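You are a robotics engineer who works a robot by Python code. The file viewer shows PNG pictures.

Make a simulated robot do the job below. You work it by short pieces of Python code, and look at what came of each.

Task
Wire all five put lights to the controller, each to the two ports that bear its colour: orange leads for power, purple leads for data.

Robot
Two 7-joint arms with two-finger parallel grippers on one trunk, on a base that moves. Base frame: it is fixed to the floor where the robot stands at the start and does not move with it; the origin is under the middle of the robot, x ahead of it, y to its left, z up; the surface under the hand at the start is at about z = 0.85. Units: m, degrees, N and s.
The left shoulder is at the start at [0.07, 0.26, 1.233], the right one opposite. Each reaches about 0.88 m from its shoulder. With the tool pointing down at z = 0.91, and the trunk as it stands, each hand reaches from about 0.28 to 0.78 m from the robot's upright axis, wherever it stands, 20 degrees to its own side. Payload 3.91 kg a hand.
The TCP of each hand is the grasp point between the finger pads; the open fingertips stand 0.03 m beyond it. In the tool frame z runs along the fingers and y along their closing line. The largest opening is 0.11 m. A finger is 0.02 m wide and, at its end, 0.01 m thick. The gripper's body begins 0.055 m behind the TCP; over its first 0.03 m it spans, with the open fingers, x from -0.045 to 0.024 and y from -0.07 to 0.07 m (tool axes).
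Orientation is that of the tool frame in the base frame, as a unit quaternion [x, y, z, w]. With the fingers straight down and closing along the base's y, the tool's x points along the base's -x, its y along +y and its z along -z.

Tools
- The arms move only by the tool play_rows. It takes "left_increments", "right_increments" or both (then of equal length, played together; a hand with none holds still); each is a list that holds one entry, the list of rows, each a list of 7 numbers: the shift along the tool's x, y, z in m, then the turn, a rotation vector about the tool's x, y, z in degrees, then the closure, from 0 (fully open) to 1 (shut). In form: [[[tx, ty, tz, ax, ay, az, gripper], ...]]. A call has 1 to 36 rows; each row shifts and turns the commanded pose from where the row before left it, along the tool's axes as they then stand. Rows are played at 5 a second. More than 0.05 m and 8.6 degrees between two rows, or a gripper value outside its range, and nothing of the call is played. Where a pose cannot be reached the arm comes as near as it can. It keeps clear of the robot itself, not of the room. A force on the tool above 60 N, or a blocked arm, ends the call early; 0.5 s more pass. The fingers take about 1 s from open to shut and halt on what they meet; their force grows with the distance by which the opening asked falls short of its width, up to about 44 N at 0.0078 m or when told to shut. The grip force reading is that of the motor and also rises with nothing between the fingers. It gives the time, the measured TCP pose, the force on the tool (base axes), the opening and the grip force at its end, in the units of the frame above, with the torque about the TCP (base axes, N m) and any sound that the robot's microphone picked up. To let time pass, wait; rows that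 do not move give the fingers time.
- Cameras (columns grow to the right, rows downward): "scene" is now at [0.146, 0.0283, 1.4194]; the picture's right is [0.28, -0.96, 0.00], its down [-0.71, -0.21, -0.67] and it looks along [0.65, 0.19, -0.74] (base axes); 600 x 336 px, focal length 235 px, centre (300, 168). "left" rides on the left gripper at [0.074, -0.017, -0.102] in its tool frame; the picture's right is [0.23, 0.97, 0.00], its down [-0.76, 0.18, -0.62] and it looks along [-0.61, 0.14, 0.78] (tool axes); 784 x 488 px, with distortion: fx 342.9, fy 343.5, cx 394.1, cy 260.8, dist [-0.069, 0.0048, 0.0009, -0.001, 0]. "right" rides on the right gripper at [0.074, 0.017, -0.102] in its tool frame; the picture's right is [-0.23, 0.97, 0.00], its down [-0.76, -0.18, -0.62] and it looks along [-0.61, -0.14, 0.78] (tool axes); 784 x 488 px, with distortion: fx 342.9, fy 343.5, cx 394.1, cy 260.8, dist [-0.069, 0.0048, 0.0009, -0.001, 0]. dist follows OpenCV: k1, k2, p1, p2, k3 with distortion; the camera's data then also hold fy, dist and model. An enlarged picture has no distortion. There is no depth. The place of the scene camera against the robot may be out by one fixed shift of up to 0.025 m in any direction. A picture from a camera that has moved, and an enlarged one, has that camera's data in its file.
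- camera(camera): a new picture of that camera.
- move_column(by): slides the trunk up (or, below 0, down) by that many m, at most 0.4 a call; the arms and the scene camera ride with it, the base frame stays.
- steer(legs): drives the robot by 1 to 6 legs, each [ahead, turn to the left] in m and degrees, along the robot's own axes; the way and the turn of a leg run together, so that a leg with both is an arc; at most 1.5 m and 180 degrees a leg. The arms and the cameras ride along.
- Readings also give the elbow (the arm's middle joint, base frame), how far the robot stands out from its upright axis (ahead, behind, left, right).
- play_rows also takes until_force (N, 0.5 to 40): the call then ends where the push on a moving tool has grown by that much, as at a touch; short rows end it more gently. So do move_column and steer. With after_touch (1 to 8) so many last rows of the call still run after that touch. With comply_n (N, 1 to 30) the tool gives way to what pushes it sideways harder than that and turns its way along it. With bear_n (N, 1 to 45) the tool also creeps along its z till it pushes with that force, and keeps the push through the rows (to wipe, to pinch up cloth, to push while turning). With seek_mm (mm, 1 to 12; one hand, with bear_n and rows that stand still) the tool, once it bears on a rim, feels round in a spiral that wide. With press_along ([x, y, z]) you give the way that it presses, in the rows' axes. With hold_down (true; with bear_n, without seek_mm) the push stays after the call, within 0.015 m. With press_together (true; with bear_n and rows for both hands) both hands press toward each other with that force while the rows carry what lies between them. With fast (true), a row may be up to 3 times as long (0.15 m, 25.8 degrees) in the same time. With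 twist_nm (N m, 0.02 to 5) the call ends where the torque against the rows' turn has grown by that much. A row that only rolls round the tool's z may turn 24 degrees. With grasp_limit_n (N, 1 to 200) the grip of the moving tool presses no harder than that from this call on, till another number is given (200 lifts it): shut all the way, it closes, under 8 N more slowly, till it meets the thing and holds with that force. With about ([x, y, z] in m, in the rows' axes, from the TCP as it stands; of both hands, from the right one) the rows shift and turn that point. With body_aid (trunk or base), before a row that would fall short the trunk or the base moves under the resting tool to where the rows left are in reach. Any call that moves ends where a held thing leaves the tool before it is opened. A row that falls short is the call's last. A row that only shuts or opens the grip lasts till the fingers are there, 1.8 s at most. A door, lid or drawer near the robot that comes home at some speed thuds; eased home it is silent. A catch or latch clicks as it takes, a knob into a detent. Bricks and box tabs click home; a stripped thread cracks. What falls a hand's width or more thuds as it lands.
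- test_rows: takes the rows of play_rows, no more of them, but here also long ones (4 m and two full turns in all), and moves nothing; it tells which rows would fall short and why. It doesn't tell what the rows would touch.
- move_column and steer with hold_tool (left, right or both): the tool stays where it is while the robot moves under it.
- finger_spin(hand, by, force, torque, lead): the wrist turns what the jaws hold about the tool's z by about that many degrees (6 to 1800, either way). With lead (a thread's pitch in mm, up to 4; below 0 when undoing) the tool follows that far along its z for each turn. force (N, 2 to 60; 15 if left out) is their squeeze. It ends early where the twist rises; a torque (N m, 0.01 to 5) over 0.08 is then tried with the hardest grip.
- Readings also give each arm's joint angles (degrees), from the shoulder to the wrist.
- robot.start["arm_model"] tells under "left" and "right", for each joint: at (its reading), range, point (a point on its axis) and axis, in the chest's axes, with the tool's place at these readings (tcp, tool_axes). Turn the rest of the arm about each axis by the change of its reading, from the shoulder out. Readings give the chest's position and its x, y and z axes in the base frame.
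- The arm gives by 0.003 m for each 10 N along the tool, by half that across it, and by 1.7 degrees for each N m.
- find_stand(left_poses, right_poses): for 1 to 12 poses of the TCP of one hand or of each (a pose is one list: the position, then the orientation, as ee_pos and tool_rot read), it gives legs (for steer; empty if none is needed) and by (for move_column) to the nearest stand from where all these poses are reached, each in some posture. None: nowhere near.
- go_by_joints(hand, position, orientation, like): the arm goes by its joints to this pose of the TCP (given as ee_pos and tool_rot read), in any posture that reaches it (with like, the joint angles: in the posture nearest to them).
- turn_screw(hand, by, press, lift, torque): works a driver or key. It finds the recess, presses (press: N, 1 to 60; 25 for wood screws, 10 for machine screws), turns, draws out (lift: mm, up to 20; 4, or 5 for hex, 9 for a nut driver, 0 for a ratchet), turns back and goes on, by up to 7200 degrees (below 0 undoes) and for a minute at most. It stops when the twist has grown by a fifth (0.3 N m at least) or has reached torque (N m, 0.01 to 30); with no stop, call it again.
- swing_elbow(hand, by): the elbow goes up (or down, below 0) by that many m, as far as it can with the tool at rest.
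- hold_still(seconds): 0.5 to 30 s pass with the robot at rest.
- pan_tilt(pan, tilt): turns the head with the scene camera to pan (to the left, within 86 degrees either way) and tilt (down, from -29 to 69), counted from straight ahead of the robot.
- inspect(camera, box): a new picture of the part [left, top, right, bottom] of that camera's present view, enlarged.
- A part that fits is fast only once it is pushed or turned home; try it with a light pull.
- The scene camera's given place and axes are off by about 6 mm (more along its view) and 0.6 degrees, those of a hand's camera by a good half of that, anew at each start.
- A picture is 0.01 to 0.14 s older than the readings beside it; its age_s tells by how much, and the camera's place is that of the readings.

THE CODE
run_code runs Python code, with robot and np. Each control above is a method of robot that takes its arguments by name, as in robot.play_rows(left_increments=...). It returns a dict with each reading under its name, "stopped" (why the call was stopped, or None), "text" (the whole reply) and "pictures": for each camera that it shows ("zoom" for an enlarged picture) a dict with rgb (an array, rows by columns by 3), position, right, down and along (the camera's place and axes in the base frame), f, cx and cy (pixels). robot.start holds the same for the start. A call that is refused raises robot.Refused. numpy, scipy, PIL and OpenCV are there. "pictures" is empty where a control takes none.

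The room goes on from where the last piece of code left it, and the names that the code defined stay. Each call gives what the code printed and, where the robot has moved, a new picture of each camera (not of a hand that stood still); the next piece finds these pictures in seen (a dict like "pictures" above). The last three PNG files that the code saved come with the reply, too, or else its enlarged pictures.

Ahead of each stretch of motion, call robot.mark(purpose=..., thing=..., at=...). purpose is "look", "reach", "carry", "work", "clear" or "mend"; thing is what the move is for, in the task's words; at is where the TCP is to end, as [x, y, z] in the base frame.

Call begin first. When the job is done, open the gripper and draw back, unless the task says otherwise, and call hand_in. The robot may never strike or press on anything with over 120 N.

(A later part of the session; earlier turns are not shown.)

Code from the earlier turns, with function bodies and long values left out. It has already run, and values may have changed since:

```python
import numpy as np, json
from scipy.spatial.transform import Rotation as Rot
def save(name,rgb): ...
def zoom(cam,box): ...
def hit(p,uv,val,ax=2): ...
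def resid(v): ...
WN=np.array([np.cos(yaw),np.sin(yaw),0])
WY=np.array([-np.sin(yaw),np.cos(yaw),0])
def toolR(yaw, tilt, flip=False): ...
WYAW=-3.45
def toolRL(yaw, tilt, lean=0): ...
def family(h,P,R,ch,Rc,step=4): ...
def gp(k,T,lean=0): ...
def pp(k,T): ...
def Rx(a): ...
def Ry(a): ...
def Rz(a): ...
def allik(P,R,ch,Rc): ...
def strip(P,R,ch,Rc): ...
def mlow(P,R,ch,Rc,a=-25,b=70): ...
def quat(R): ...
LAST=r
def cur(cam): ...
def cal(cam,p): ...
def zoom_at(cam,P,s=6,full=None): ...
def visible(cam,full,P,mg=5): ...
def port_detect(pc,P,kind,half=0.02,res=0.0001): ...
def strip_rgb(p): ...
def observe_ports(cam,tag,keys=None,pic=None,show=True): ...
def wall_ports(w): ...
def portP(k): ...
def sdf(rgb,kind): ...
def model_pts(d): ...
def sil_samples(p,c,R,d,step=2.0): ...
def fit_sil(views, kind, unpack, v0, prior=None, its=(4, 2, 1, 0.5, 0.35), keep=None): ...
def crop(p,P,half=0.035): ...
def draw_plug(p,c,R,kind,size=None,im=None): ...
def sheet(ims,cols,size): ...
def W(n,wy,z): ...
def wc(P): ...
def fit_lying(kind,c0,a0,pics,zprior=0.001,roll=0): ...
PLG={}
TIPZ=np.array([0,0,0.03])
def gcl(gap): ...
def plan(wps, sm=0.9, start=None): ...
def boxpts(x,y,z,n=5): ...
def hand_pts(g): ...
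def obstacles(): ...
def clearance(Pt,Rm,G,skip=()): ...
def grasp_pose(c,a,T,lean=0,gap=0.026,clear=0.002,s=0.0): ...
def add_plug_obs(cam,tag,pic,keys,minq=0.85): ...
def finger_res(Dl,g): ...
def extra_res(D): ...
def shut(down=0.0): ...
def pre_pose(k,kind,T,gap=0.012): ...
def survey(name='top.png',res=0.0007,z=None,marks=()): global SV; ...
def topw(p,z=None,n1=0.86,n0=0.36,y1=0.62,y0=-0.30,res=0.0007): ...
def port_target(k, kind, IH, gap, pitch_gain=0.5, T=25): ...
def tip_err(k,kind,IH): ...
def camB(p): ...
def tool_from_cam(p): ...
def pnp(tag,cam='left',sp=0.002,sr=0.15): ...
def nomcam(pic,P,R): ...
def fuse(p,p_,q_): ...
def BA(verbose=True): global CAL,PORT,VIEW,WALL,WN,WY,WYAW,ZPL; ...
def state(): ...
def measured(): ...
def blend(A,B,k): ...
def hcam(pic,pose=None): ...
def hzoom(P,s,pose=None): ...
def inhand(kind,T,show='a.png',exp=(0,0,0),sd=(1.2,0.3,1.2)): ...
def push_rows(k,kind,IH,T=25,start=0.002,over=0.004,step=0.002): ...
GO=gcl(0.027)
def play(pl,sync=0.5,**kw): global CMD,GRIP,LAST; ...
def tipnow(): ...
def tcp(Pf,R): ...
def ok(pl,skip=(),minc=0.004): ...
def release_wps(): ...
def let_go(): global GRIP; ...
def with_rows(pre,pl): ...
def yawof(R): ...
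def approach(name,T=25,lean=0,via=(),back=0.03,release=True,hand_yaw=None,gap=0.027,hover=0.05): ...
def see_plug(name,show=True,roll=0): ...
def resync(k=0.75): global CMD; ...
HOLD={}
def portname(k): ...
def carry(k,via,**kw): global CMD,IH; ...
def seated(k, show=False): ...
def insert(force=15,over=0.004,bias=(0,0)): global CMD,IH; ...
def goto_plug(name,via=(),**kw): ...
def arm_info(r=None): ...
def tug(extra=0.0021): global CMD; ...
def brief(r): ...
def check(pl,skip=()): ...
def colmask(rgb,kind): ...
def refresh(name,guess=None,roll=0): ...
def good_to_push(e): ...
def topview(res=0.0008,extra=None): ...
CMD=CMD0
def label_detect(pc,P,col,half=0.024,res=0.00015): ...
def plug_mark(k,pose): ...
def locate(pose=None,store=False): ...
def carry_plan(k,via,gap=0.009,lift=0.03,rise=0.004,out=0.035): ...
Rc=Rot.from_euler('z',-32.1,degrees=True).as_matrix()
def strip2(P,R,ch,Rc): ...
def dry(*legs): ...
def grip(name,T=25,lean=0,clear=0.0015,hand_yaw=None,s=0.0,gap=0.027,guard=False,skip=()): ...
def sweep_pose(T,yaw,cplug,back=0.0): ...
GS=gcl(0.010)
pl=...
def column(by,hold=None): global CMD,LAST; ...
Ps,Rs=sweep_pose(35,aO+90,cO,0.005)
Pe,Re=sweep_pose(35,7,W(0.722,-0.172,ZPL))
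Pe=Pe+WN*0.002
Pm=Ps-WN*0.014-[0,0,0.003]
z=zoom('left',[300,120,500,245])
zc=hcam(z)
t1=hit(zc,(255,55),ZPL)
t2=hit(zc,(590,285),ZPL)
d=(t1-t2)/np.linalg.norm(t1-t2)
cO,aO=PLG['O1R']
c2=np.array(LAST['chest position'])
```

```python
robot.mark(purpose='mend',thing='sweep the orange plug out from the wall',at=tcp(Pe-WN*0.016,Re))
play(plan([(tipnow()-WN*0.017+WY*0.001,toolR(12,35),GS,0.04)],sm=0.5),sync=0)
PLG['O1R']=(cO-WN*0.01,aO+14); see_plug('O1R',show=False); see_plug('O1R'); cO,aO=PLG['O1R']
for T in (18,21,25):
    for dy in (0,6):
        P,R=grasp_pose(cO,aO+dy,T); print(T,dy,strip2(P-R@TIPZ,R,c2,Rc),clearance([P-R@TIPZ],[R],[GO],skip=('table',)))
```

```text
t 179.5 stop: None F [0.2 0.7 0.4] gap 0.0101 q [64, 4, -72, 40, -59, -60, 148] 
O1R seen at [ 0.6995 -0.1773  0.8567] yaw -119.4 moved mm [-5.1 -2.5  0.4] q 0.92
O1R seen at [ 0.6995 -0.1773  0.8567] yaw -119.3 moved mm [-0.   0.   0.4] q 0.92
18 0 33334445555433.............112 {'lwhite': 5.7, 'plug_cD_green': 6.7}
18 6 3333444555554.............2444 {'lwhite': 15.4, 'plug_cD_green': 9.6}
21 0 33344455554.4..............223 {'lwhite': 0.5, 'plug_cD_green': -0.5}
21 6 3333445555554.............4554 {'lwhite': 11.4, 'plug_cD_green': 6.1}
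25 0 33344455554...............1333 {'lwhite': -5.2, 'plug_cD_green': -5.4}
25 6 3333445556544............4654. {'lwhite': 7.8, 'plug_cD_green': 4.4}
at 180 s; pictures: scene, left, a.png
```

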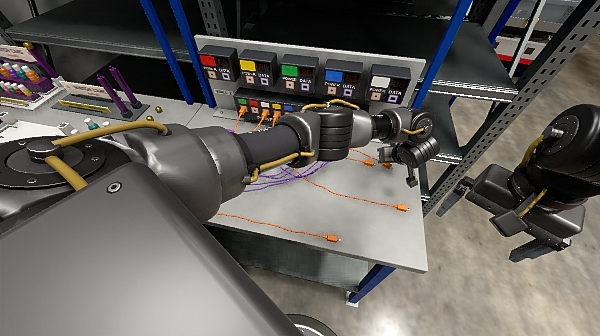

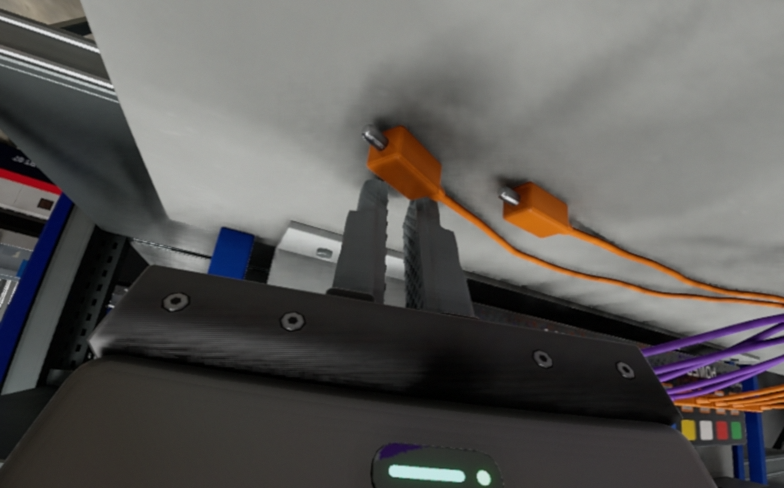

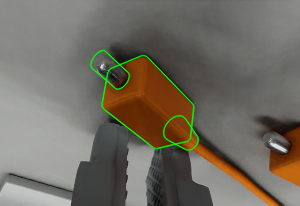

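```python
hy=aO+9; P,R=grasp_pose(cO,hy,18,-2,gap=0.03); print(clearance([P-R@TIPZ],[R],[GO],skip=('table',)))
via=[(tipnow()+WN*0.004+[0,0,0.035],CMD[1],gcl(0.014),0.1),(W(0.695,-0.165,0.94),toolR(-45,24),gcl(0.03),0.15)]
dry(via+[(P-R[:,2]*0.045,R,GO,0.15),(P-R[:,2]*0.03,R,GO,0.1)],[(P,R,GO,0.1)])
g=goto_plug('O1R',via=via,T=18,lean=-2,hand_yaw=hy,gap=0.03,release=False,hover=0.025); arm_info()
```

```text
{'plug_cD_green': 18.1}
10 every row is in reach {}
t 184.6 stop: None F [-0.2 -0.2 -0.3] gap 0.03 q [77, 10, -93, 25, -67, 14, 28] 
   measured-commanded mm [ 1.2 -0.5  0.1] deg 0.4
O1R seen at [ 0.6987 -0.1767  0.8564] yaw -119.8 moved mm [-0.9  0.6  0.1] q 1.0
elbow [0.526 0.044 1.225] w5 [ 0.709 -0.092  1.17 ] w6 [ 0.717 -0.102  1.094] fk err 1.0
at 185 s; pictures: scene, left, a.png
```

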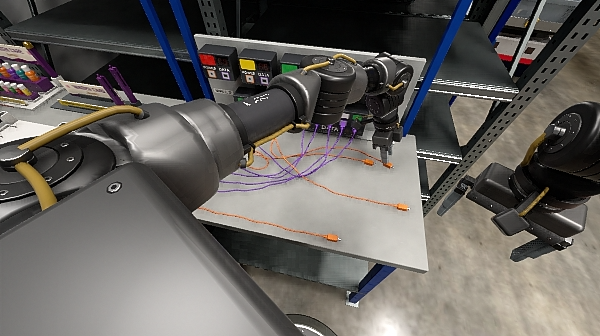

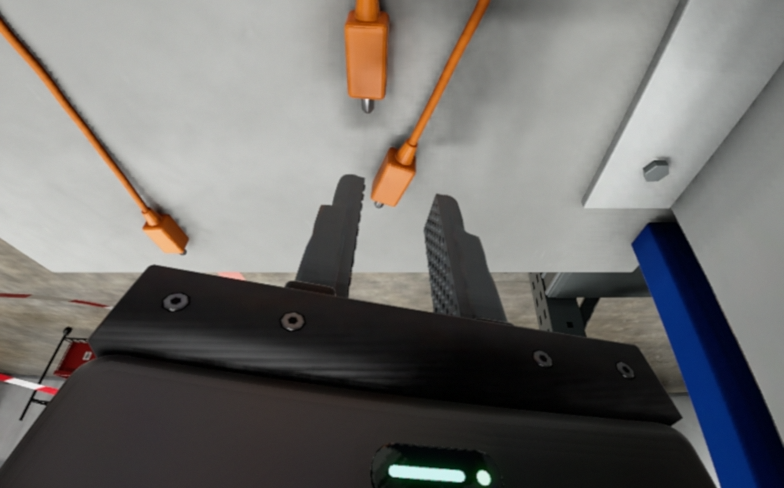

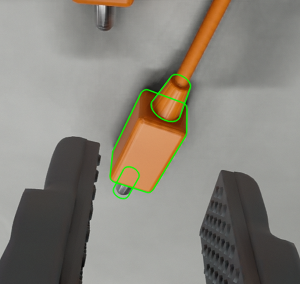

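```python
def grip(name,T=25,lean=0,clear=0.0015,hand_yaw=None,s=0.0,gap=0.027,guard=False,skip=()):
    c,a=PLG[name]; a=a if hand_yaw is None else hand_yaw
    Pg,Rg=grasp_pose(c,a,T,lean,gap=gap,clear=clear,s=s); pl=plan([(Pg,Rg,gcl(gap),0.07)],sm=0.5); ok(pl,skip)
    robot.mark(purpose='reach',thing=('orange' if name[0]=='O' else 'purple')+' plug on the bench',at=tcp(Pg,Rg))
    shut_=[[0.,0,0,0,0,0,1.],[0.,0,0,0,0,0,1.]]
    if guard:
        play(pl,sync=0,until_force=5); M=measured(); Pm_=M[0]+M[1]@TIPZ; print('fingertips over plug axis mm',np.round(wc(Pm_-c)*1e3,1))
        if Pm_[2]-c[2]>0.0035: raise RuntimeError('too high')
        Pg=(Pg+Pm_)/2; play(shut_,sync=0)
    else: play(pl[0]+[[0.,0,0,0,0,0,gcl(gap)]]+shut_,sync=0)
    HOLD.update(name=name,T=T,exp=(-s*1e3,0,(c[2]-Pg[2])*1e3))
    if not 0.0115<LAST['left_finger_gap']<0.0155: raise RuntimeError('grip gap %s'%LAST['left_finger_gap'])
grip('O1R',T=18,lean=-2,clear=0.001,hand_yaw=hy,gap=0.03,guard=True)
IH=inhand('O',18,exp=HOLD['exp'],sd=(2,0.3,2))
```

```text
t 186.5 stop: None F [0.2 0.  0. ] gap 0.03 q [75, 5, -100, 17, -61, 21, 29] 
   measured-commanded mm [-1.7 -0.2 -0.9] deg 0.3
fingertips over plug axis mm [-1.6 -0.4 -2.8]
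t 187.5 stop: None F [-0.4  0.1  0.5] gap 0.0137 q [75, 5, -100, 18, -62, 21, 29] 
in hand: shift mm [ 0.81 -0.16  2.15] yaw,pitch,roll [-0.2  0.3  0.1] q 0.99 0.041
at 188 s; pictures: scene, left, a.png
```

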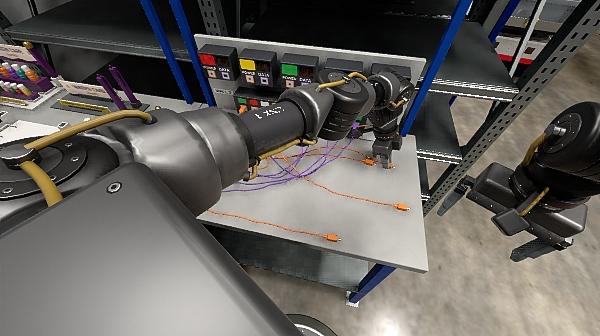

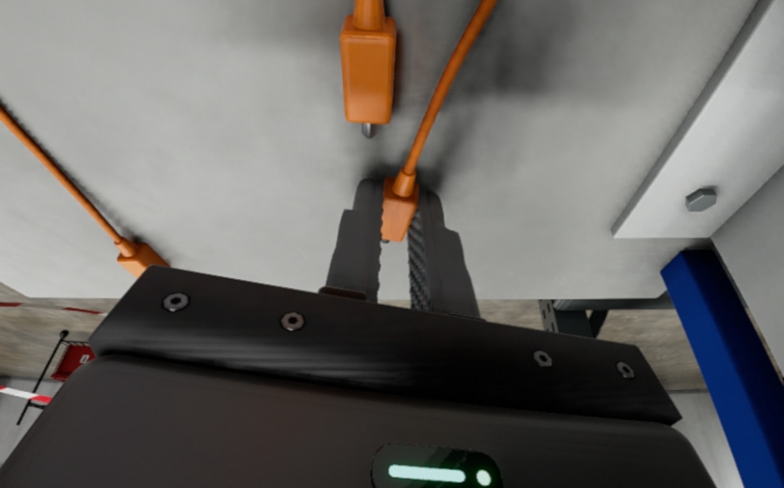

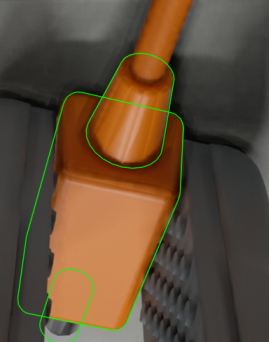

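```python
HOLD['exp']=(0.8,0,2.1)
robot.mark(purpose='carry',thing='orange lead to the light, blue power port',at=tcp(*pre_pose('lP_blue','O',18,0.009)))
play(ok(plan([(tipnow()+[0,0,0.025]-WN*0.003,CMD[1],1,0.1),(W(0.70,-0.13,0.925),toolR(-70,18),1,0.12)])))
column(0.097)
e=carry('lP_blue',[(W(0.705,-0.04,1.045),toolR(-28,18),1,0.14)],lift=0.005); arm_info()
```

```text
t 190.0 stop: None F [ 0.  -0.2 -1. ] gap 0.0137 q [73, 27, -76, 64, -70, -14, 82] 
t 191.8 stop: None F [ 1.  -0.  -0.2] gap 0.0137 q [73, 27, -76, 64, -70, -14, 82] 
chest [0.0004, 0.0004, 1.4093] tip [ 0.7006 -0.1301  1.0204]
t 194.8 stop: None F [ 1.5 -0.  -0.4] gap 0.0137 q [81, 42, -90, 75, -74, -20, 150] 
located by [8, 9, 0] shift [0.4 0.1 0.8] cost 11.0
in hand: shift mm [ 1.3  -0.08  1.75] yaw,pitch,roll [0.  0.8 0.1] q 0.79 0.094
tip vs port mm: depth -8.2 left 0.4 up 0.5 | axis yaw -0.2 up -0.8
elbow [0.559 0.251 1.364] w5 [0.693 0.061 1.334] w6 [0.693 0.047 1.257] fk err 0.3
at 195 s; pictures: scene, right, left, a.png
```

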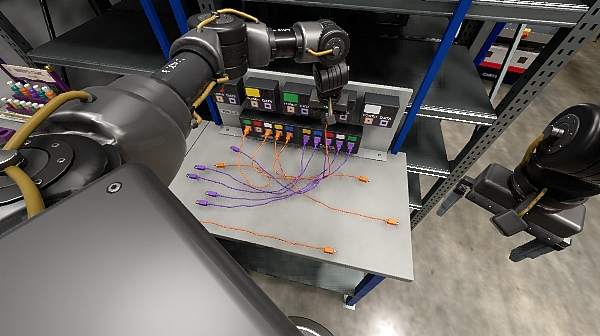

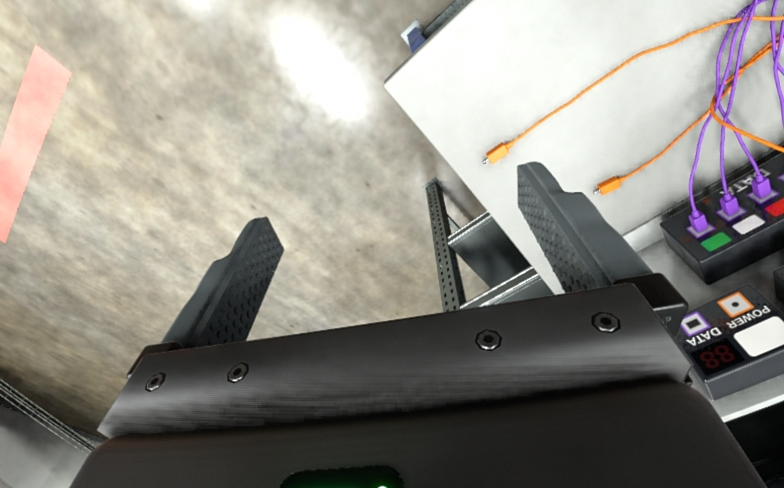

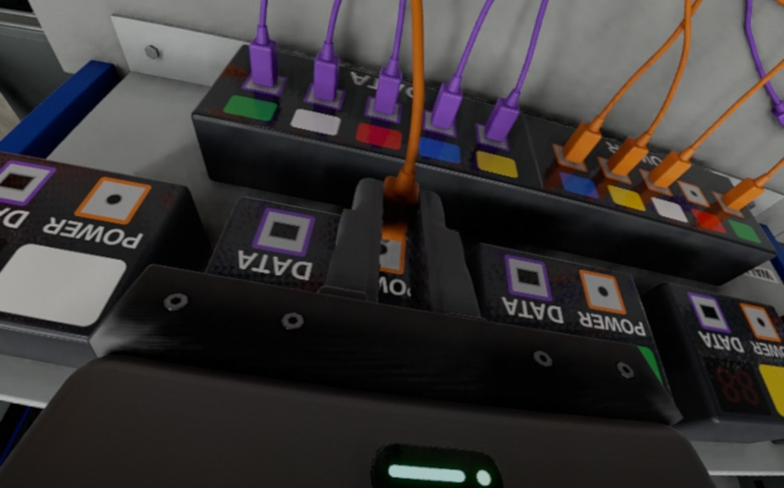

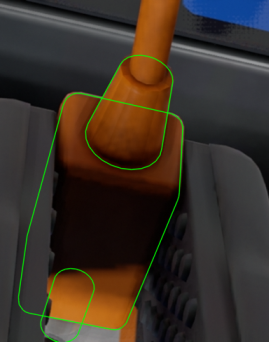

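```python
insert(force=20); topview()
```

```text
t 197.1 stop: None F [-9.2 -0.  -2.3] gap 0.0137 q [82, 40, -90, 68, -73, -19, 145] {'heard': 'snap'}
   measured-commanded mm [-3.8 -0.3  0. ] deg 0.6
located by [6, 9, 0] shift [-0.1  0.4 -0. ] cost 11.3
in hand: shift mm [ 0.8  -0.14  2.04] yaw,pitch,roll [-0.1 -0.4  0.2] q 0.88 0.079
tip vs port mm: depth 8.8 left 0.2 up 0.4 | axis yaw 0.1 up 0.2
t 198.0 stop: None F [ 3.2  1.1 -1.4] gap 0.0137 q [82, 40, -90, 70, -73, -20, 147] 
   measured-commanded mm [ 1.3 -0.3  0.1] deg 0.5
located by [6, 9, 0] shift [ 0.1  0.3 -0.5] cost 11.9
pull N 2.1, hand moved mm [-0.3 -0.1 -0.4]
at 198 s; pictures: scene, left, a.png
```

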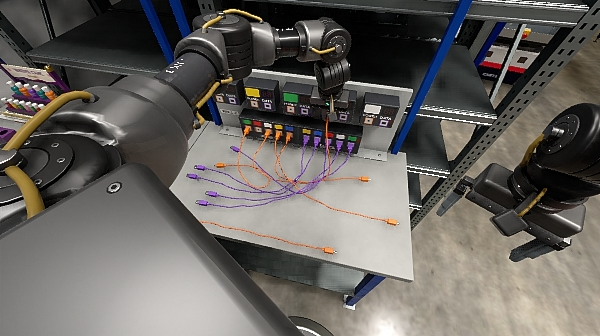

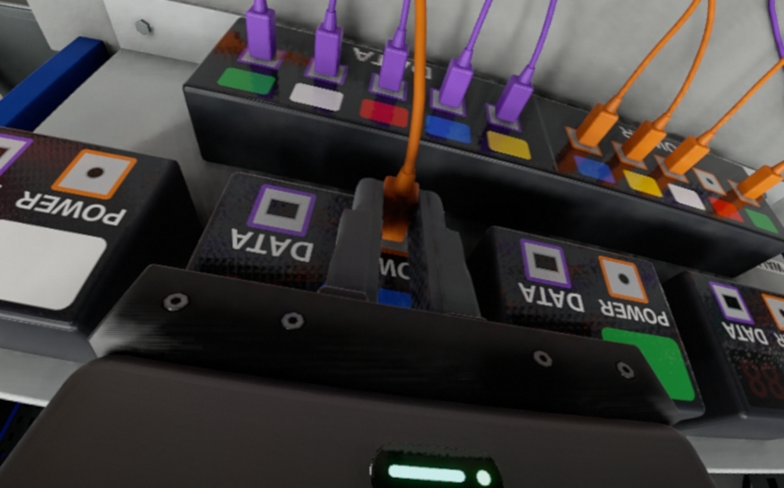

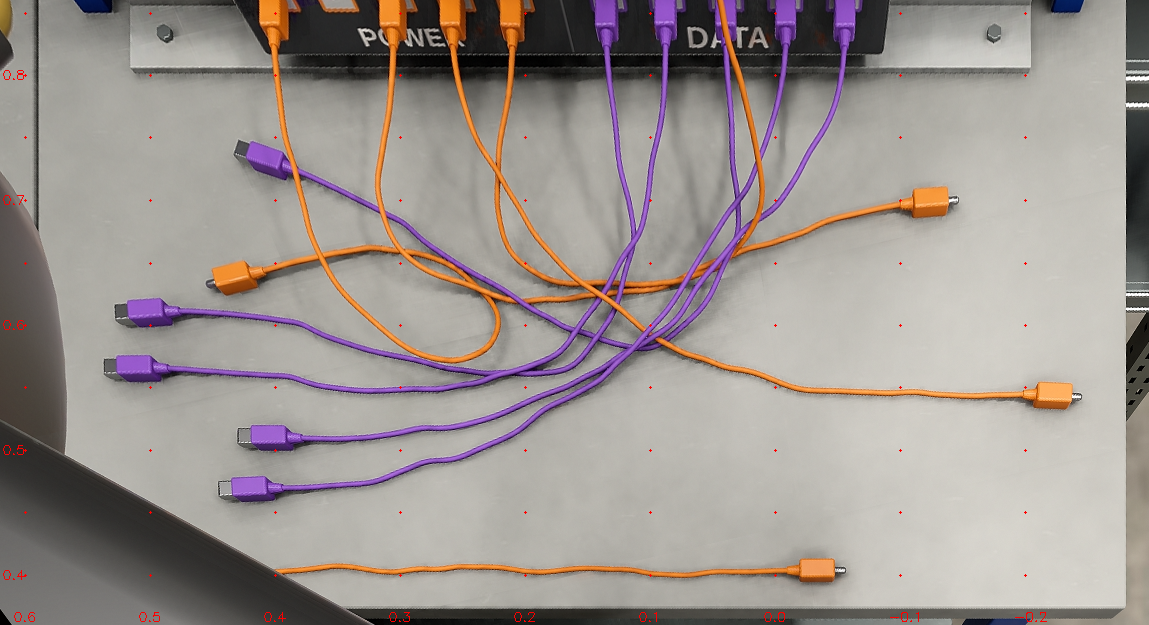

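```python
refresh('O2R',guess=(0.697,-0.1235,-87))
c_,a_=PLG['O2R']; P,R=grasp_pose(c_,a_,17); Pi,Ri=pre_pose('lP_white','O',17,0.009)
via=[(W(0.715,-0.04,1.09),toolR(-20,18),GO,0.18),(W(0.695,-0.15,1.0),toolR(-72,17),GO,0.18)]
cv=[(W(0.695,-0.125,0.945),toolR(-62,17),1,0.13),(W(0.70,-0.10,1.025),toolR(-22,17),1,0.13)]
dry(release_wps()+via+[(P-R[:,2]*0.03,R,GO,0.1)],[(P,R,GO,0.1)],cv+[(Pi-WN*0.035,Ri,1,0.15),(Pi+WN*0.02,Ri,1,0.1)])
g=goto_plug('O2R',via=via,T=17); arm_info()
```

```text
O2R scene: [ 0.6964 -0.1229] -89.9 moved 0.9 q 0.79
15 every row is in reach {'lblue': 6.1, 'lwhite': 2.9}
21 rows; every row is in reach ; clear mm {'lblue': 6.1}
t 199.0 stop: None F [-0.   0.2  0.4] gap 0.0269 q [82, 40, -90, 70, -73, -20, 147] 
   measured-commanded mm [-1.7 -0.1  0.7] deg 0.2
t 203.2 stop: None F [ 0.7  0.  -0.8] gap 0.0269 q [72, 20, -108, 46, -45, 12, 64] 
   measured-commanded mm [-2.  -0.5  1.3] deg 0.1
O2R seen at [ 0.6965 -0.1222  0.8564] yaw -89.4 moved mm [0.1 0.7 0.1] q 1.0
elbow [0.536 0.117 1.281] w5 [ 0.675 -0.034  1.169] w6 [ 0.69  -0.049  1.094] fk err 1.6
at 203 s; pictures: scene, left, a.png
```

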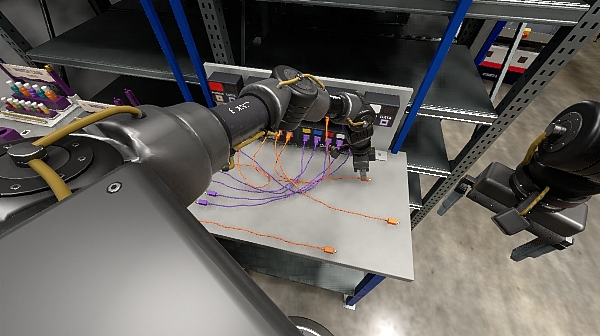

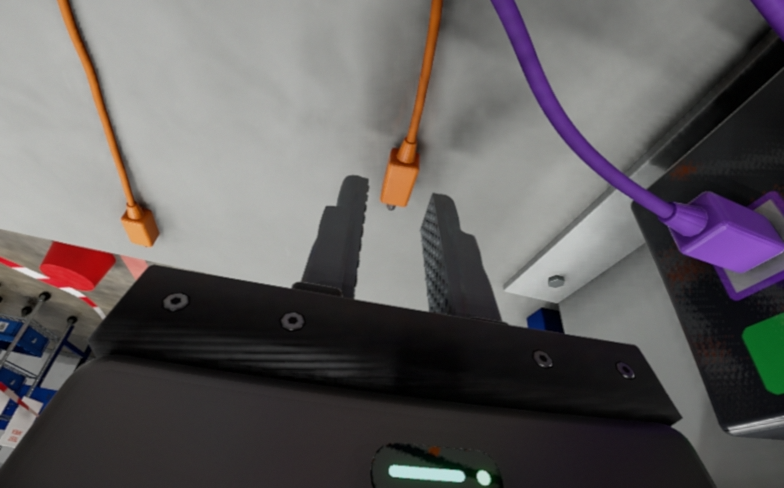

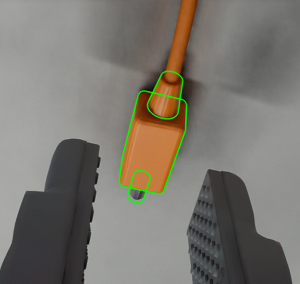

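```python
grip('O2R',T=17)
e=carry('lP_white',cv)
if good_to_push(e) and np.linalg.norm(LAST['left_force'])<3: insert(force=20)
topview()
```

```text
t 205.2 stop: None F [-0.4 -0.6 -0.7] gap 0.0137 q [68, 14, -111, 33, -43, 17, 62] 
t 209.0 stop: None F [-0.4 -0.4 -0.6] gap 0.0137 q [82, 20, -87, 51, -76, -20, 146] 
located by [4, 6, 0] shift [0.7 0.1 0.4] cost 5.3
in hand: shift mm [-0.46 -0.    2.04] yaw,pitch,roll [-0.   0.3 -0. ] q 0.97 0.069
tip vs port mm: depth -8.9 left -0.4 up 0.5 | axis yaw -0.1 up -0.3
t 211.8 stop: None F [-9.5  1.6  2.2] gap 0.0137 q [82, 17, -88, 40, -73, -18, 140] {'heard': 'snap'}
   measured-commanded mm [-5.  -0.8 -0.1] deg 0.5
located by [3, 6, 0] shift [ 0.7  0.9 -0.2] cost 8.0
in hand: shift mm [-0.66 -0.06  2.21] yaw,pitch,roll [-0.1 -0.2 -0.1] q 0.99 0.058
tip vs port mm: depth 8.8 left 0.2 up -0.2 | axis yaw 0.2 up -0.1
t 212.6 stop: None F [2.6 1.  2.8] gap 0.0137 q [82, 18, -88, 43, -73, -19, 142] 
   measured-commanded mm [ 0.8 -0.3 -0.2] deg 0.6
located by [3, 6, 0] shift [ 0.6  0.4 -0.4] cost 7.8
pull N 2.5, hand moved mm [-0.3  0.  -0.3]
at 213 s; pictures: scene, left, a.png
```

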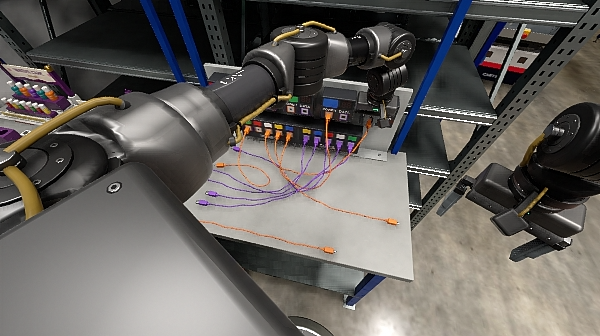

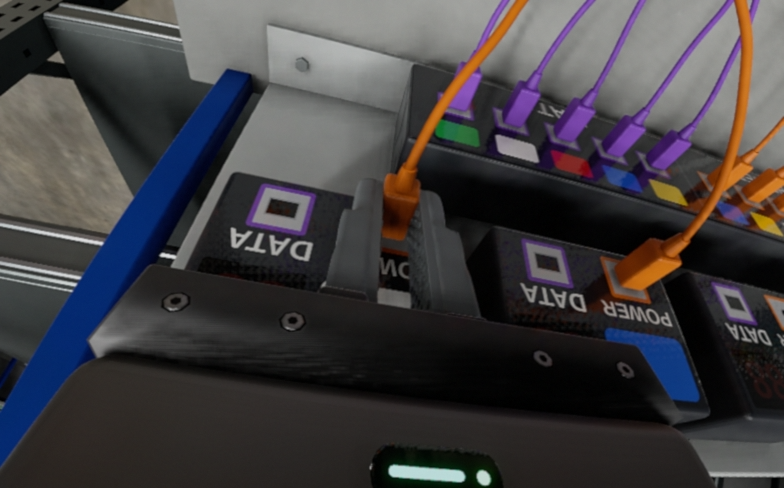

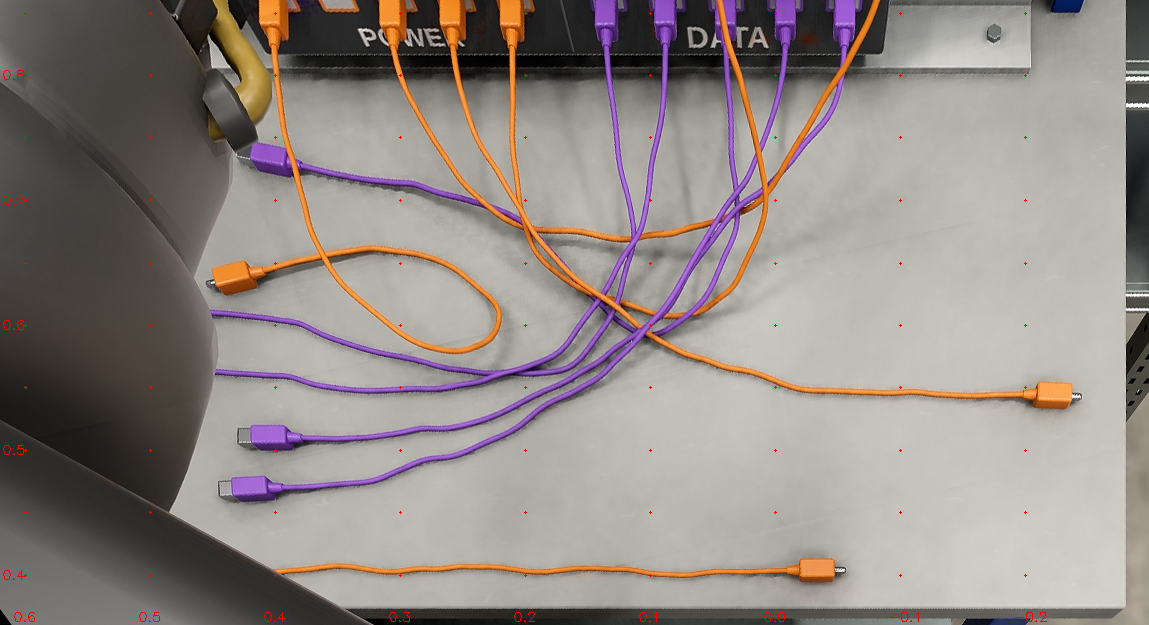

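```python
refresh('P5L',guess=(0.468,0.415,86))
c_,a_=PLG['P5L']; P,R=grasp_pose(c_,a_,25); Pi,Ri=pre_pose('lD_white','P',25,0.009)
via=[(W(0.68,-0.06,1.10),toolR(0,20),GO,0.18),(W(0.58,0.14,1.06),toolR(25,28),GO,0.22),(W(0.495,0.34,0.98),toolR(68,25),GO,0.22)]
cv=[(W(0.485,0.36,0.95),toolR(68,25),1,0.15),(W(0.53,0.22,1.03),toolR(35,28),1,0.2),(W(0.59,0.0,1.07),toolR(5,25),1,0.2),(W(0.66,-0.125,1.065),toolR(WYAW,25),1,0.2)]
dry(release_wps()+via+[(P-R[:,2]*0.03,R,GO,0.1)],[(P,R,GO,0.1)],cv+[(Pi-WN*0.035,Ri,1,0.15),(Pi+WN*0.02,Ri,1,0.1)])
g=goto_plug('P5L',via=via); arm_info()
```

```text
P5L scene: [0.4679 0.4164] 89.5 moved 1.4 q 0.99
19 left hand would fall short: row 2, 3, 4, 5, 6, 7, 8, 9, 10, 11, 12, 13, 14, 15, 16 (row 2: joint 6 at its end (1 is at the shoulder); short by 0.013 m and 1.0 degrees; another posture of the arm reaches the last pose; with body_aid the robot looks for a place from which the rows are in reach) {'lwhite': 4.7}
25 rows; left hand would fall short: row 8, 9, 10, 11, 12, 13, 14, 15, 16, 17, 18, 19 (row 8: joint 5, 7 at its end (1 is at the shoulder); short by 0.034 m and 3.0 degrees; another posture of the arm reaches the last pose; with body_aid the robot looks for a place from which the rows are in reach) ; clear mm {'lwhite': 4.6}
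Traceback (most recent call last):
  File "code68", line 7, in <module>
    g=goto_plug('P5L',via=via); arm_info()
  File "code39", line 3, in goto_plug
    last=HOLD.get('port'); pl,at=approach(name,via=via,**kw); ok(pl,skip=('plug_%s'%last,))
                                                              ~~^^^^^^^^^^^^^^^^^^^^^^^^^^^
  File "code35", line 19, in ok
    if not good or bad or cl.get('table',9)<-0.5: raise RuntimeError('path not ok %s'%bad)
                                                  ^^^^^^^^^^^^^^^^^^^^^^^^^^^^^^^^^^^^^^^^
RuntimeError: path not ok {}
at 213 s; pictures: scene, 966_zoom.png
```

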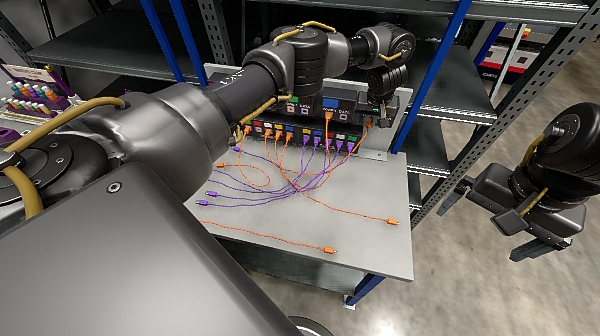

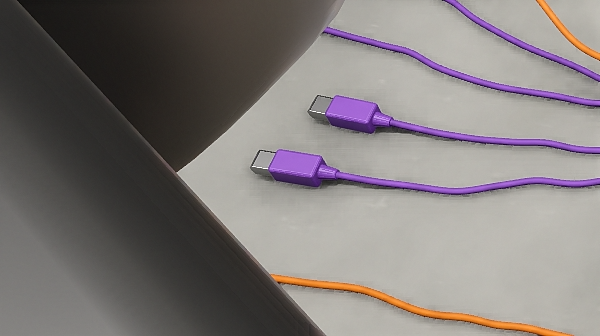

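```python
def dry(*legs,quiet=False,every=2):
    st=CMD; pls=[]; cl={}
    for wps in legs:
        pl=plan(wps,start=st); st=(pl[1][-1],pl[2][-1]); pls.append(pl)
        for k,v in clearance(*pl[1:],skip=('table','plug_%s'%HOLD.get('port'))).items(): cl[k]=min(v,cl.get(k,99))
    for ev in range(1,6):
        rows=[]
        for pl in pls:
            idx=sorted(set(list(range(0,len(pl[1]),ev))+[len(pl[1])-1])); Pt,Rm=pl[1][idx],pl[2][idx]
            rows+=[[*map(float,Rm[i].T@(Pt[i+1]-Pt[i])),*map(float,np.degrees(Rot.from_matrix(Rm[i].T@Rm[i+1]).as_rotvec())),0.8] for i in range(len(idx)-1)]
        if len(rows)<=36: break
    t=robot.test_rows(left_increments=[rows])['text']; good=t.startswith('every')
    if not quiet: print(len(rows),t[:150],{k:v for k,v in cl.items() if v<12})
    return good
for Tv in (35,45,55):
  for zv in (1.04,1.0):
    via=[(W(0.68,-0.07,1.09),toolR(0,25),GO,0.18),(W(0.585,0.04,zv+0.02),toolR(8,Tv),GO,0.22),(W(0.53,0.22,zv-0.02),toolR(35,Tv),GO,0.22),(W(0.485,0.36,0.95),toolR(72,30),GO,0.22)]
    print(Tv,zv,end=' '); dry(release_wps()+via+[(P-R[:,2]*0.03,R,GO,0.1)],[(P,R,GO,0.1)])
save('a.png',np.zeros((8,8,3)))
```

```text
35 1.04 29 left hand would fall short: row 10 (row 10: joint 6 at its end (1 is at the shoulder); short by 0.031 m and 4.0 degrees; another posture of the arm re {'lwhite': 4.6}
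35 1.0 29 every row is in reach {'lwhite': 4.6}
45 1.04 29 left hand would fall short: row 11 (row 11: joint 6 at its end (1 is at the shoulder); short by 0.02 m and 3.0 degrees; another posture of the arm rea {'lwhite': 4.6}
45 1.0 30 every row is in reach {'lwhite': 4.6}
55 1.04 31 left hand would fall short: row 11, 12, 13 (row 11: joint 6 at its end (1 is at the shoulder); short by 0.033 m and 5.0 degrees; another posture of th {'lwhite': 4.6}
55 1.0 31 left hand would fall short: row 12, 13 (row 12: joint 6 at its end (1 is at the shoulder); short by 0.009 m and 2.0 degrees; another posture of the ar {'lwhite': 4.6}
at 213 s; pictures: scene, a.png
```

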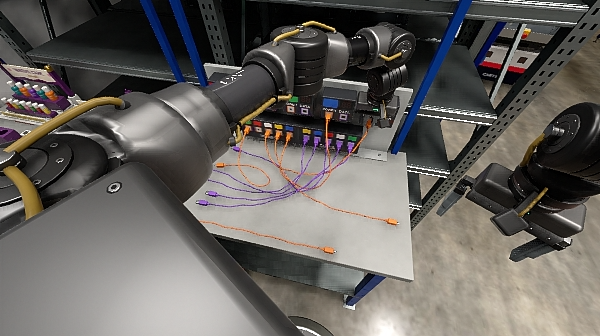

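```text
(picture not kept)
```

```python
via=[(W(0.68,-0.07,1.09),toolR(0,25),GO,0.18),(W(0.585,0.04,1.015),toolR(8,38),GO,0.22),(W(0.53,0.22,0.975),toolR(35,38),GO,0.22),(W(0.485,0.36,0.95),toolR(72,30),GO,0.22)]
g=goto_plug('P5L',via=via); arm_info()
c_,a_=PLG['P5L']; P,R=grasp_pose(c_,a_,25)
cv=[(W(0.485,0.36,0.95),toolR(68,28),1,0.15),(W(0.525,0.22,1.0),toolR(35,38),1,0.2),(W(0.585,0.01,1.02),toolR(5,38),1,0.2),(W(0.665,-0.125,1.05),toolR(WYAW,28),1,0.2)]
dry([(P,R,GO,0.1)],[(P+[0,0,0.03],R,1,0.1)]+cv+[(Pi-WN*0.035,Ri,1,0.15),(Pi+WN*0.02,Ri,1,0.1)])
```

```text
27 rows; every row is in reach ; clear mm {'lwhite': 4.6}
t 213.8 stop: None F [-0.1 -0.2 -0.6] gap 0.0265 q [82, 18, -88, 43, -73, -19, 142] 
t 221.7 stop: None F [ 0.9 -0.3 -0.1] gap 0.0265 q [-17, 14, 35, 110, -15, -104, 105] 
   measured-commanded mm [0.9 1.3 0.5] deg 0.4
P5L seen at [0.4688 0.4169 0.8564] yaw 89.8 moved mm [0.9 0.6 0.1] q 1.0
elbow [0.167 0.332 1.056] w5 [0.401 0.334 1.076] w6 [0.475 0.312 1.084] fk err 1.5
31 every row is in reach {'lwhite': 5.9}
at 222 s; pictures: scene, left, a.png
```

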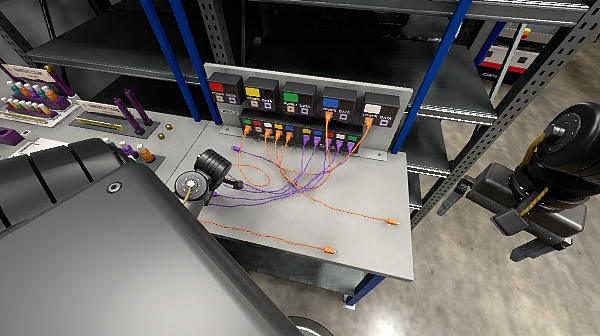

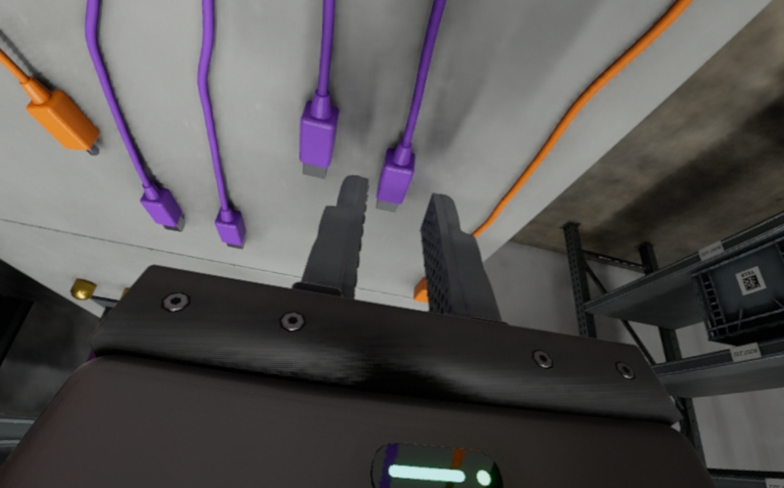

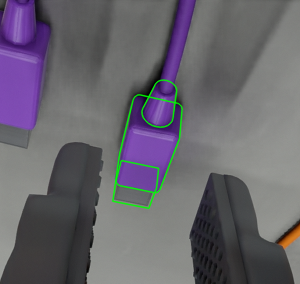

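```python
grip('P5L')
cv[2]=(W(0.575,0.0,1.02),toolR(5,38),1,0.2); cv[3]=(W(0.655,-0.135,1.05),toolR(WYAW,28),1,0.2)
e=carry('lD_white',cv)
if good_to_push(e) and np.linalg.norm(LAST['left_force'])<3: insert(force=20)
topview()
```

```text
t 223.8 stop: None F [-0.3 -0.6  0. ] gap 0.0135 q [-19, 16, 33, 104, -15, -98, 107] 
t 229.3 stop: None F [-0.5  0.1 -1.2] gap 0.0135 q [49, 5, -13, 65, -38, -92, 74] 
   measured-commanded mm [-1.4 -0.3  2.3] deg 0.1
located by [2, 5, 2] shift [ 0.6  1.  -0.1] cost 6.3
in hand: shift mm [ 0.19 -0.05  1.12] yaw,pitch,roll [ 0.3  0.3 -0.1] q 0.96 0.104
tip vs port mm: depth -9.4 left 1.0 up 1.3 | axis yaw 0.5 up -0.5
t 231.8 stop: None F [-9.8  1.5  1. ] gap 0.0135 q [53, 7, -17, 56, -38, -86, 76] {'heard': 'snap'}
   measured-commanded mm [-4.7 -1.3 -1.2] deg 0.3
located by [1, 5, 3] shift [0.6 1.  1.2] cost 7.5
in hand: shift mm [ 0.2  -0.03  1.1 ] yaw,pitch,roll [ 0.4  0.4 -0. ] q 1.0 0.065
tip vs port mm: depth 11.8 left 0.0 up -0.2 | axis yaw 0.6 up -0.4
t 232.6 stop: None F [0.8 0.5 2.2] gap 0.0135 q [52, 7, -17, 58, -38, -86, 76] 
   measured-commanded mm [ 1.3 -1.3 -0.7] deg 0.6
located by [1, 4, 3] shift [0.1 1.  0.4] cost 6.6
pull N 2.0, hand moved mm [-0.2  0.1 -0.3]
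at 233 s; pictures: scene, left, a.png
```

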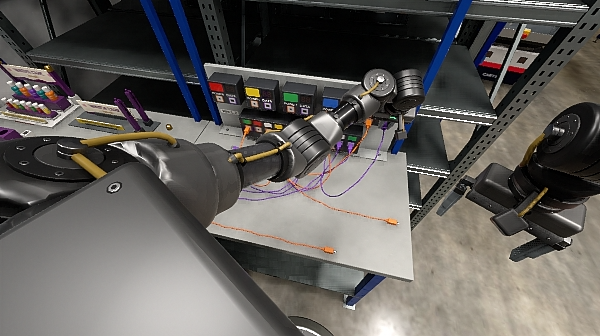

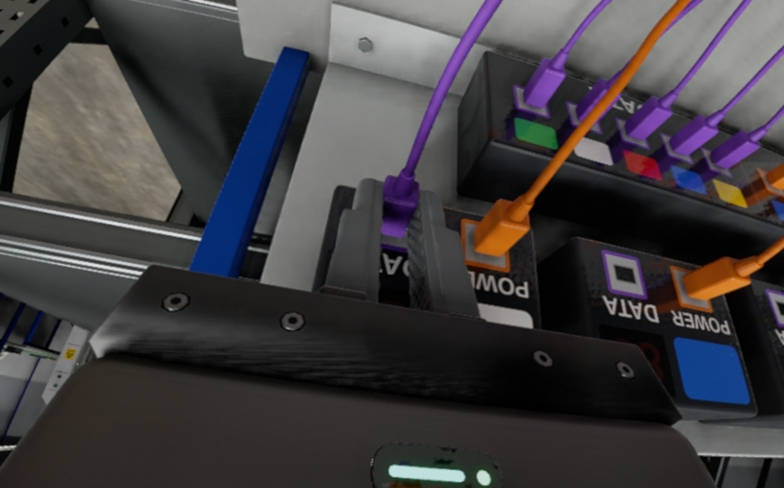

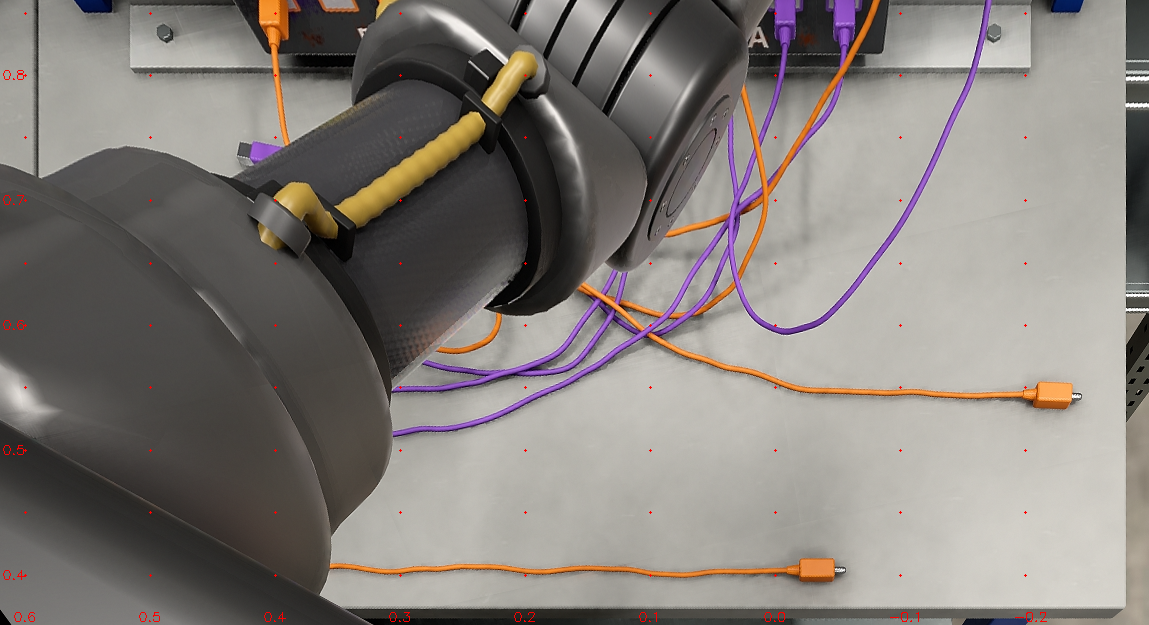

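```python
def try_vias(name,cands,**kw):
    for v in cands:
        pl,at=approach(name,via=v,**kw)
        if robot.test_rows(left_increments=[pl[0][:36]])['text'].startswith('every'): return v
    raise RuntimeError('no via')
def try_carry(k,cands,**kw):
    for i,v in enumerate(cands):
        pl,at=carry_plan(k,v,**kw); ex=[[*map(float,pl[2][-1].T@WN*0.024),0,0,0,1.]]
        t=robot.test_rows(left_increments=[(pl[0]+ex)[:36]])['text']
        if t.startswith('every'): print('carry via',i); return v
        print(i,t[:140])
    raise RuntimeError('no carry')
PLG['P4L']=(W(0.5095,0.402,ZPL),86)
via=try_vias('P4L',[[(W(0.665,-0.125,1.085),toolR(0,30),GO,0.18),(W(0.57,0.02,z_),toolR(8,38),GO,0.22),(W(0.535,0.22,0.975),toolR(35,38),GO,0.22),(W(0.52,0.35,0.95),toolR(72,30),GO,0.22)] for z_ in (1.02,1.0)])
g=goto_plug('P4L',via=via)
if g>0.8:
    grip('P4L')
    cv=try_carry('lD_green',[[(W(0.525,0.35,0.95),toolR(66,28),1,0.15),(W(0.575,0.24,z_),toolR(30,Tv),1,0.2),(W(0.66,0.145,1.05),toolR(2,30),1,0.2)] for z_,Tv in ((1.01,35),(0.99,40),(1.0,48))])
    e=carry('lD_green',cv)
    if good_to_push(e) and np.linalg.norm(LAST['left_force'])<3: insert(force=20)
    topview()
```

```text
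28 rows; every row is in reach ; clear mm {'lwhite': 5.5}
t 233.9 stop: None F [ 0.4 -0.9 -0.1] gap 0.0264 q [52, 7, -16, 58, -39, -87, 76] 
   measured-commanded mm [-1.7 -0.5 -0.8] deg 0.6
t 239.4 stop: None F [ 0.3 -0.1 -0.3] gap 0.0264 q [-12, 16, 34, 105, -22, -103, 108] 
   measured-commanded mm [-1.   1.5 -1.1] deg 0.4
P4L seen at [0.5088 0.4018 0.8564] yaw 87.0 moved mm [-0.7 -0.2  0.1] q 1.0
t 241.3 stop: None F [-1.3  0.6  0.8] gap 0.0136 q [-13, 18, 31, 99, -21, -98, 111] 
   measured-commanded mm [-0.3  1.3 -2.1] deg 0.3
carry via 0
t 245.7 stop: None F [ 0.5  0.6 -0.6] gap 0.0136 q [29, 9, 26, 94, -29, -101, 27] 
   measured-commanded mm [-0.3 -2.5 -1. ] deg 0.4
located by [6, 9, 0] shift [ 0.2 -0.   0. ] cost 7.7
in hand: shift mm [-0.11 -0.07  1.51] yaw,pitch,roll [ 0.2 -1.2 -0.1] q 0.98 0.077
tip vs port mm: depth -9.3 left -2.0 up 0.1 | axis yaw -0.1 up 1.1
t 248.3 stop: None F [-9.6 -0.7  1.8] gap 0.0136 q [32, 12, 25, 88, -28, -99, 28] {'heard': 'snap'}
   measured-commanded mm [-4.1  0.8 -0. ] deg 0.4
located by [5, 9, 0] shift [-0.1 -0.5  0.4] cost 7.2
in hand: shift mm [-0.22 -0.03  1.54] yaw,pitch,roll [ 0.3 -1.1 -0.1] q 0.98 0.066
tip vs port mm: depth 11.6 left 0.4 up 0.2 | axis yaw 0.4 up 0.2
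t 249.1 stop: None F [ 4.3 -2.1  0.5] gap 0.0136 q [32, 11, 25, 90, -28, -99, 28] 
   measured-commanded mm [1.6 1.7 0.3] deg 0.5
located by [5, 9, 0] shift [-0.1 -1.2 -0.2] cost 7.7
pull N 2.9, hand moved mm [-0.3  0.1 -0.4]
at 249 s; pictures: scene, left, a.png
```

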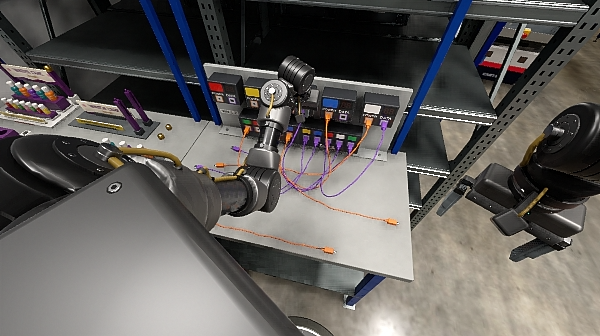

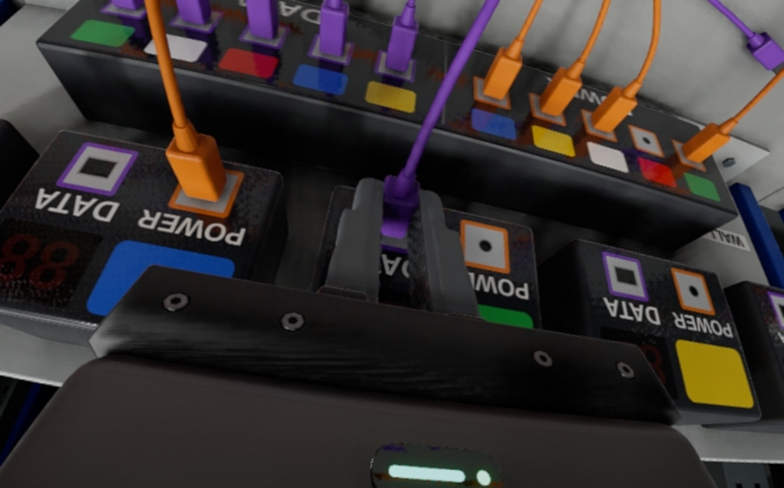

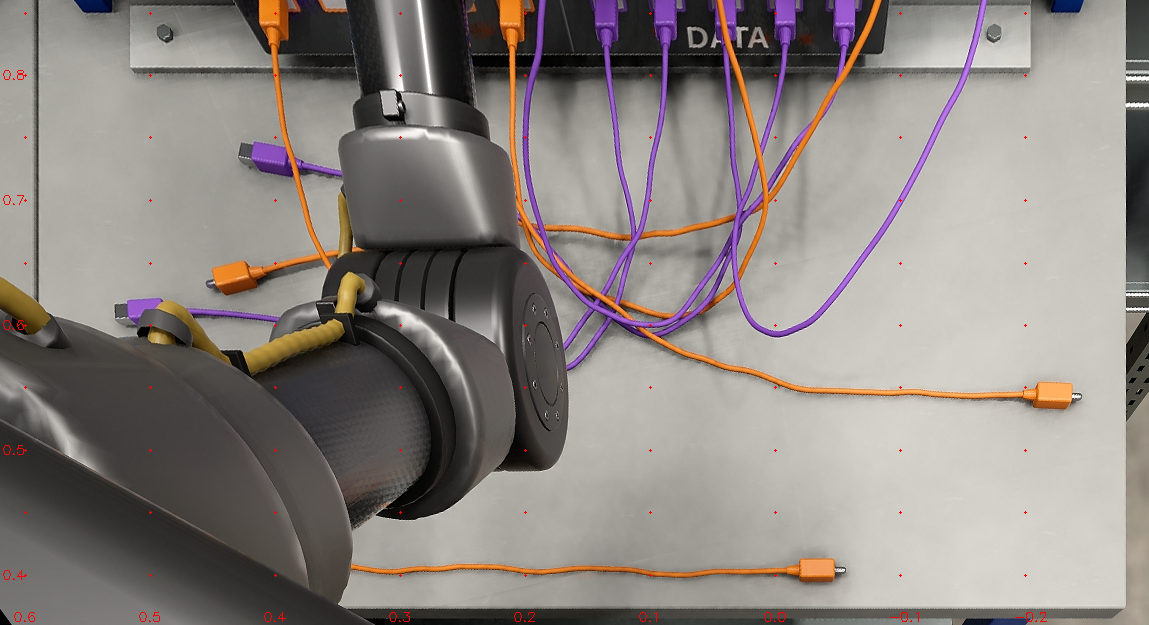

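```python
via=try_vias('O5L',[[(W(0.675,0.16,1.085),toolR(5,30),GO,0.18),(W(0.57,0.30,z_),toolR(35,35),GO,0.22),(W(0.44,0.48,0.965),toolR(72,30),GO,0.22)] for z_ in (1.03,1.0)])
g=goto_plug('O5L',via=via); arm_info()
if g>0.8:
    grip('O5L')
    cv=try_carry('cP_red',[[(W(0.43,0.50,0.935),toolR(68,25),1,0.15),(W(0.61,0.37,z_),toolR(22,Tv),1,0.2)] for z_,Tv in ((0.985,27),(0.97,35))],rise=0.018,out=0.028)
    e=carry('cP_red',cv,rise=0.018,out=0.028)
    if good_to_push(e) and np.linalg.norm(LAST['left_force'])<3: insert(force=20)
    topview()
```

```text
23 rows; every row is in reach ; clear mm {'lgreen': 5.3}
t 250.8 stop: None F [ 0.2 -0.3 -0.3] gap 0.0267 q [32, 11, 25, 89, -28, -99, 28] 
t 255.3 stop: None F [ 0.3 -0.1  0.5] gap 0.0267 q [-21, 8, 61, 106, -14, -90, 77] 
   measured-commanded mm [-3.2 -0.4  1.3] deg 0.2
O5L seen at [0.405  0.5521 0.8564] yaw 86.9 moved mm [1.  1.  0.1] q 1.0
elbow [0.119 0.32  1.056] w5 [0.326 0.429 1.074] w6 [0.402 0.445 1.082] fk err 1.8
t 257.2 stop: None F [-0.5 -0.   0.4] gap 0.0138 q [-22, 10, 58, 100, -13, -85, 79] 
carry via 0
t 261.3 stop: None F [ 0.3 -0.6 -0.9] gap 0.0138 q [20, 19, 46, 75, -33, -77, 13] 
located by [1, 1, 3] shift [ 0.6 -1.7  0. ] cost 3.5
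in hand: shift mm [ 0.16 -0.18  0.8 ] yaw,pitch,roll [ 0.2  0.2 -0.2] q 0.99 0.081
tip vs port mm: depth -7.5 left -1.1 up 0.0 | axis yaw 0.3 up -0.3
t 263.5 stop: None F [-8.4 -2.1  2.2] gap 0.0138 q [21, 22, 43, 70, -31, -75, 13] {'heard': 'snap'}
   measured-commanded mm [-3.6  0.5  0.1] deg 0.3
located by [0, 2, 4] shift [-1.3 -0.3  0.2] cost 2.3
in hand: shift mm [-0.05 -0.14  0.89] yaw,pitch,roll [ 0.2 -0.4 -0.1] q 0.96 0.07
tip vs port mm: depth 8.3 left 0.2 up 0.5 | axis yaw -0.0 up 0.3
t 264.3 stop: None F [ 5.7 -1.5  2.1] gap 0.0138 q [21, 21, 43, 72, -31, -74, 13] 
   measured-commanded mm [ 2.3  0.  -0.5] deg 0.7
located by [0, 2, 4] shift [-1.   0.1  0.3] cost 2.2
pull N 5.3, hand moved mm [-0.3 -0.1 -0.5]
at 264 s; pictures: scene, left, a.png
```

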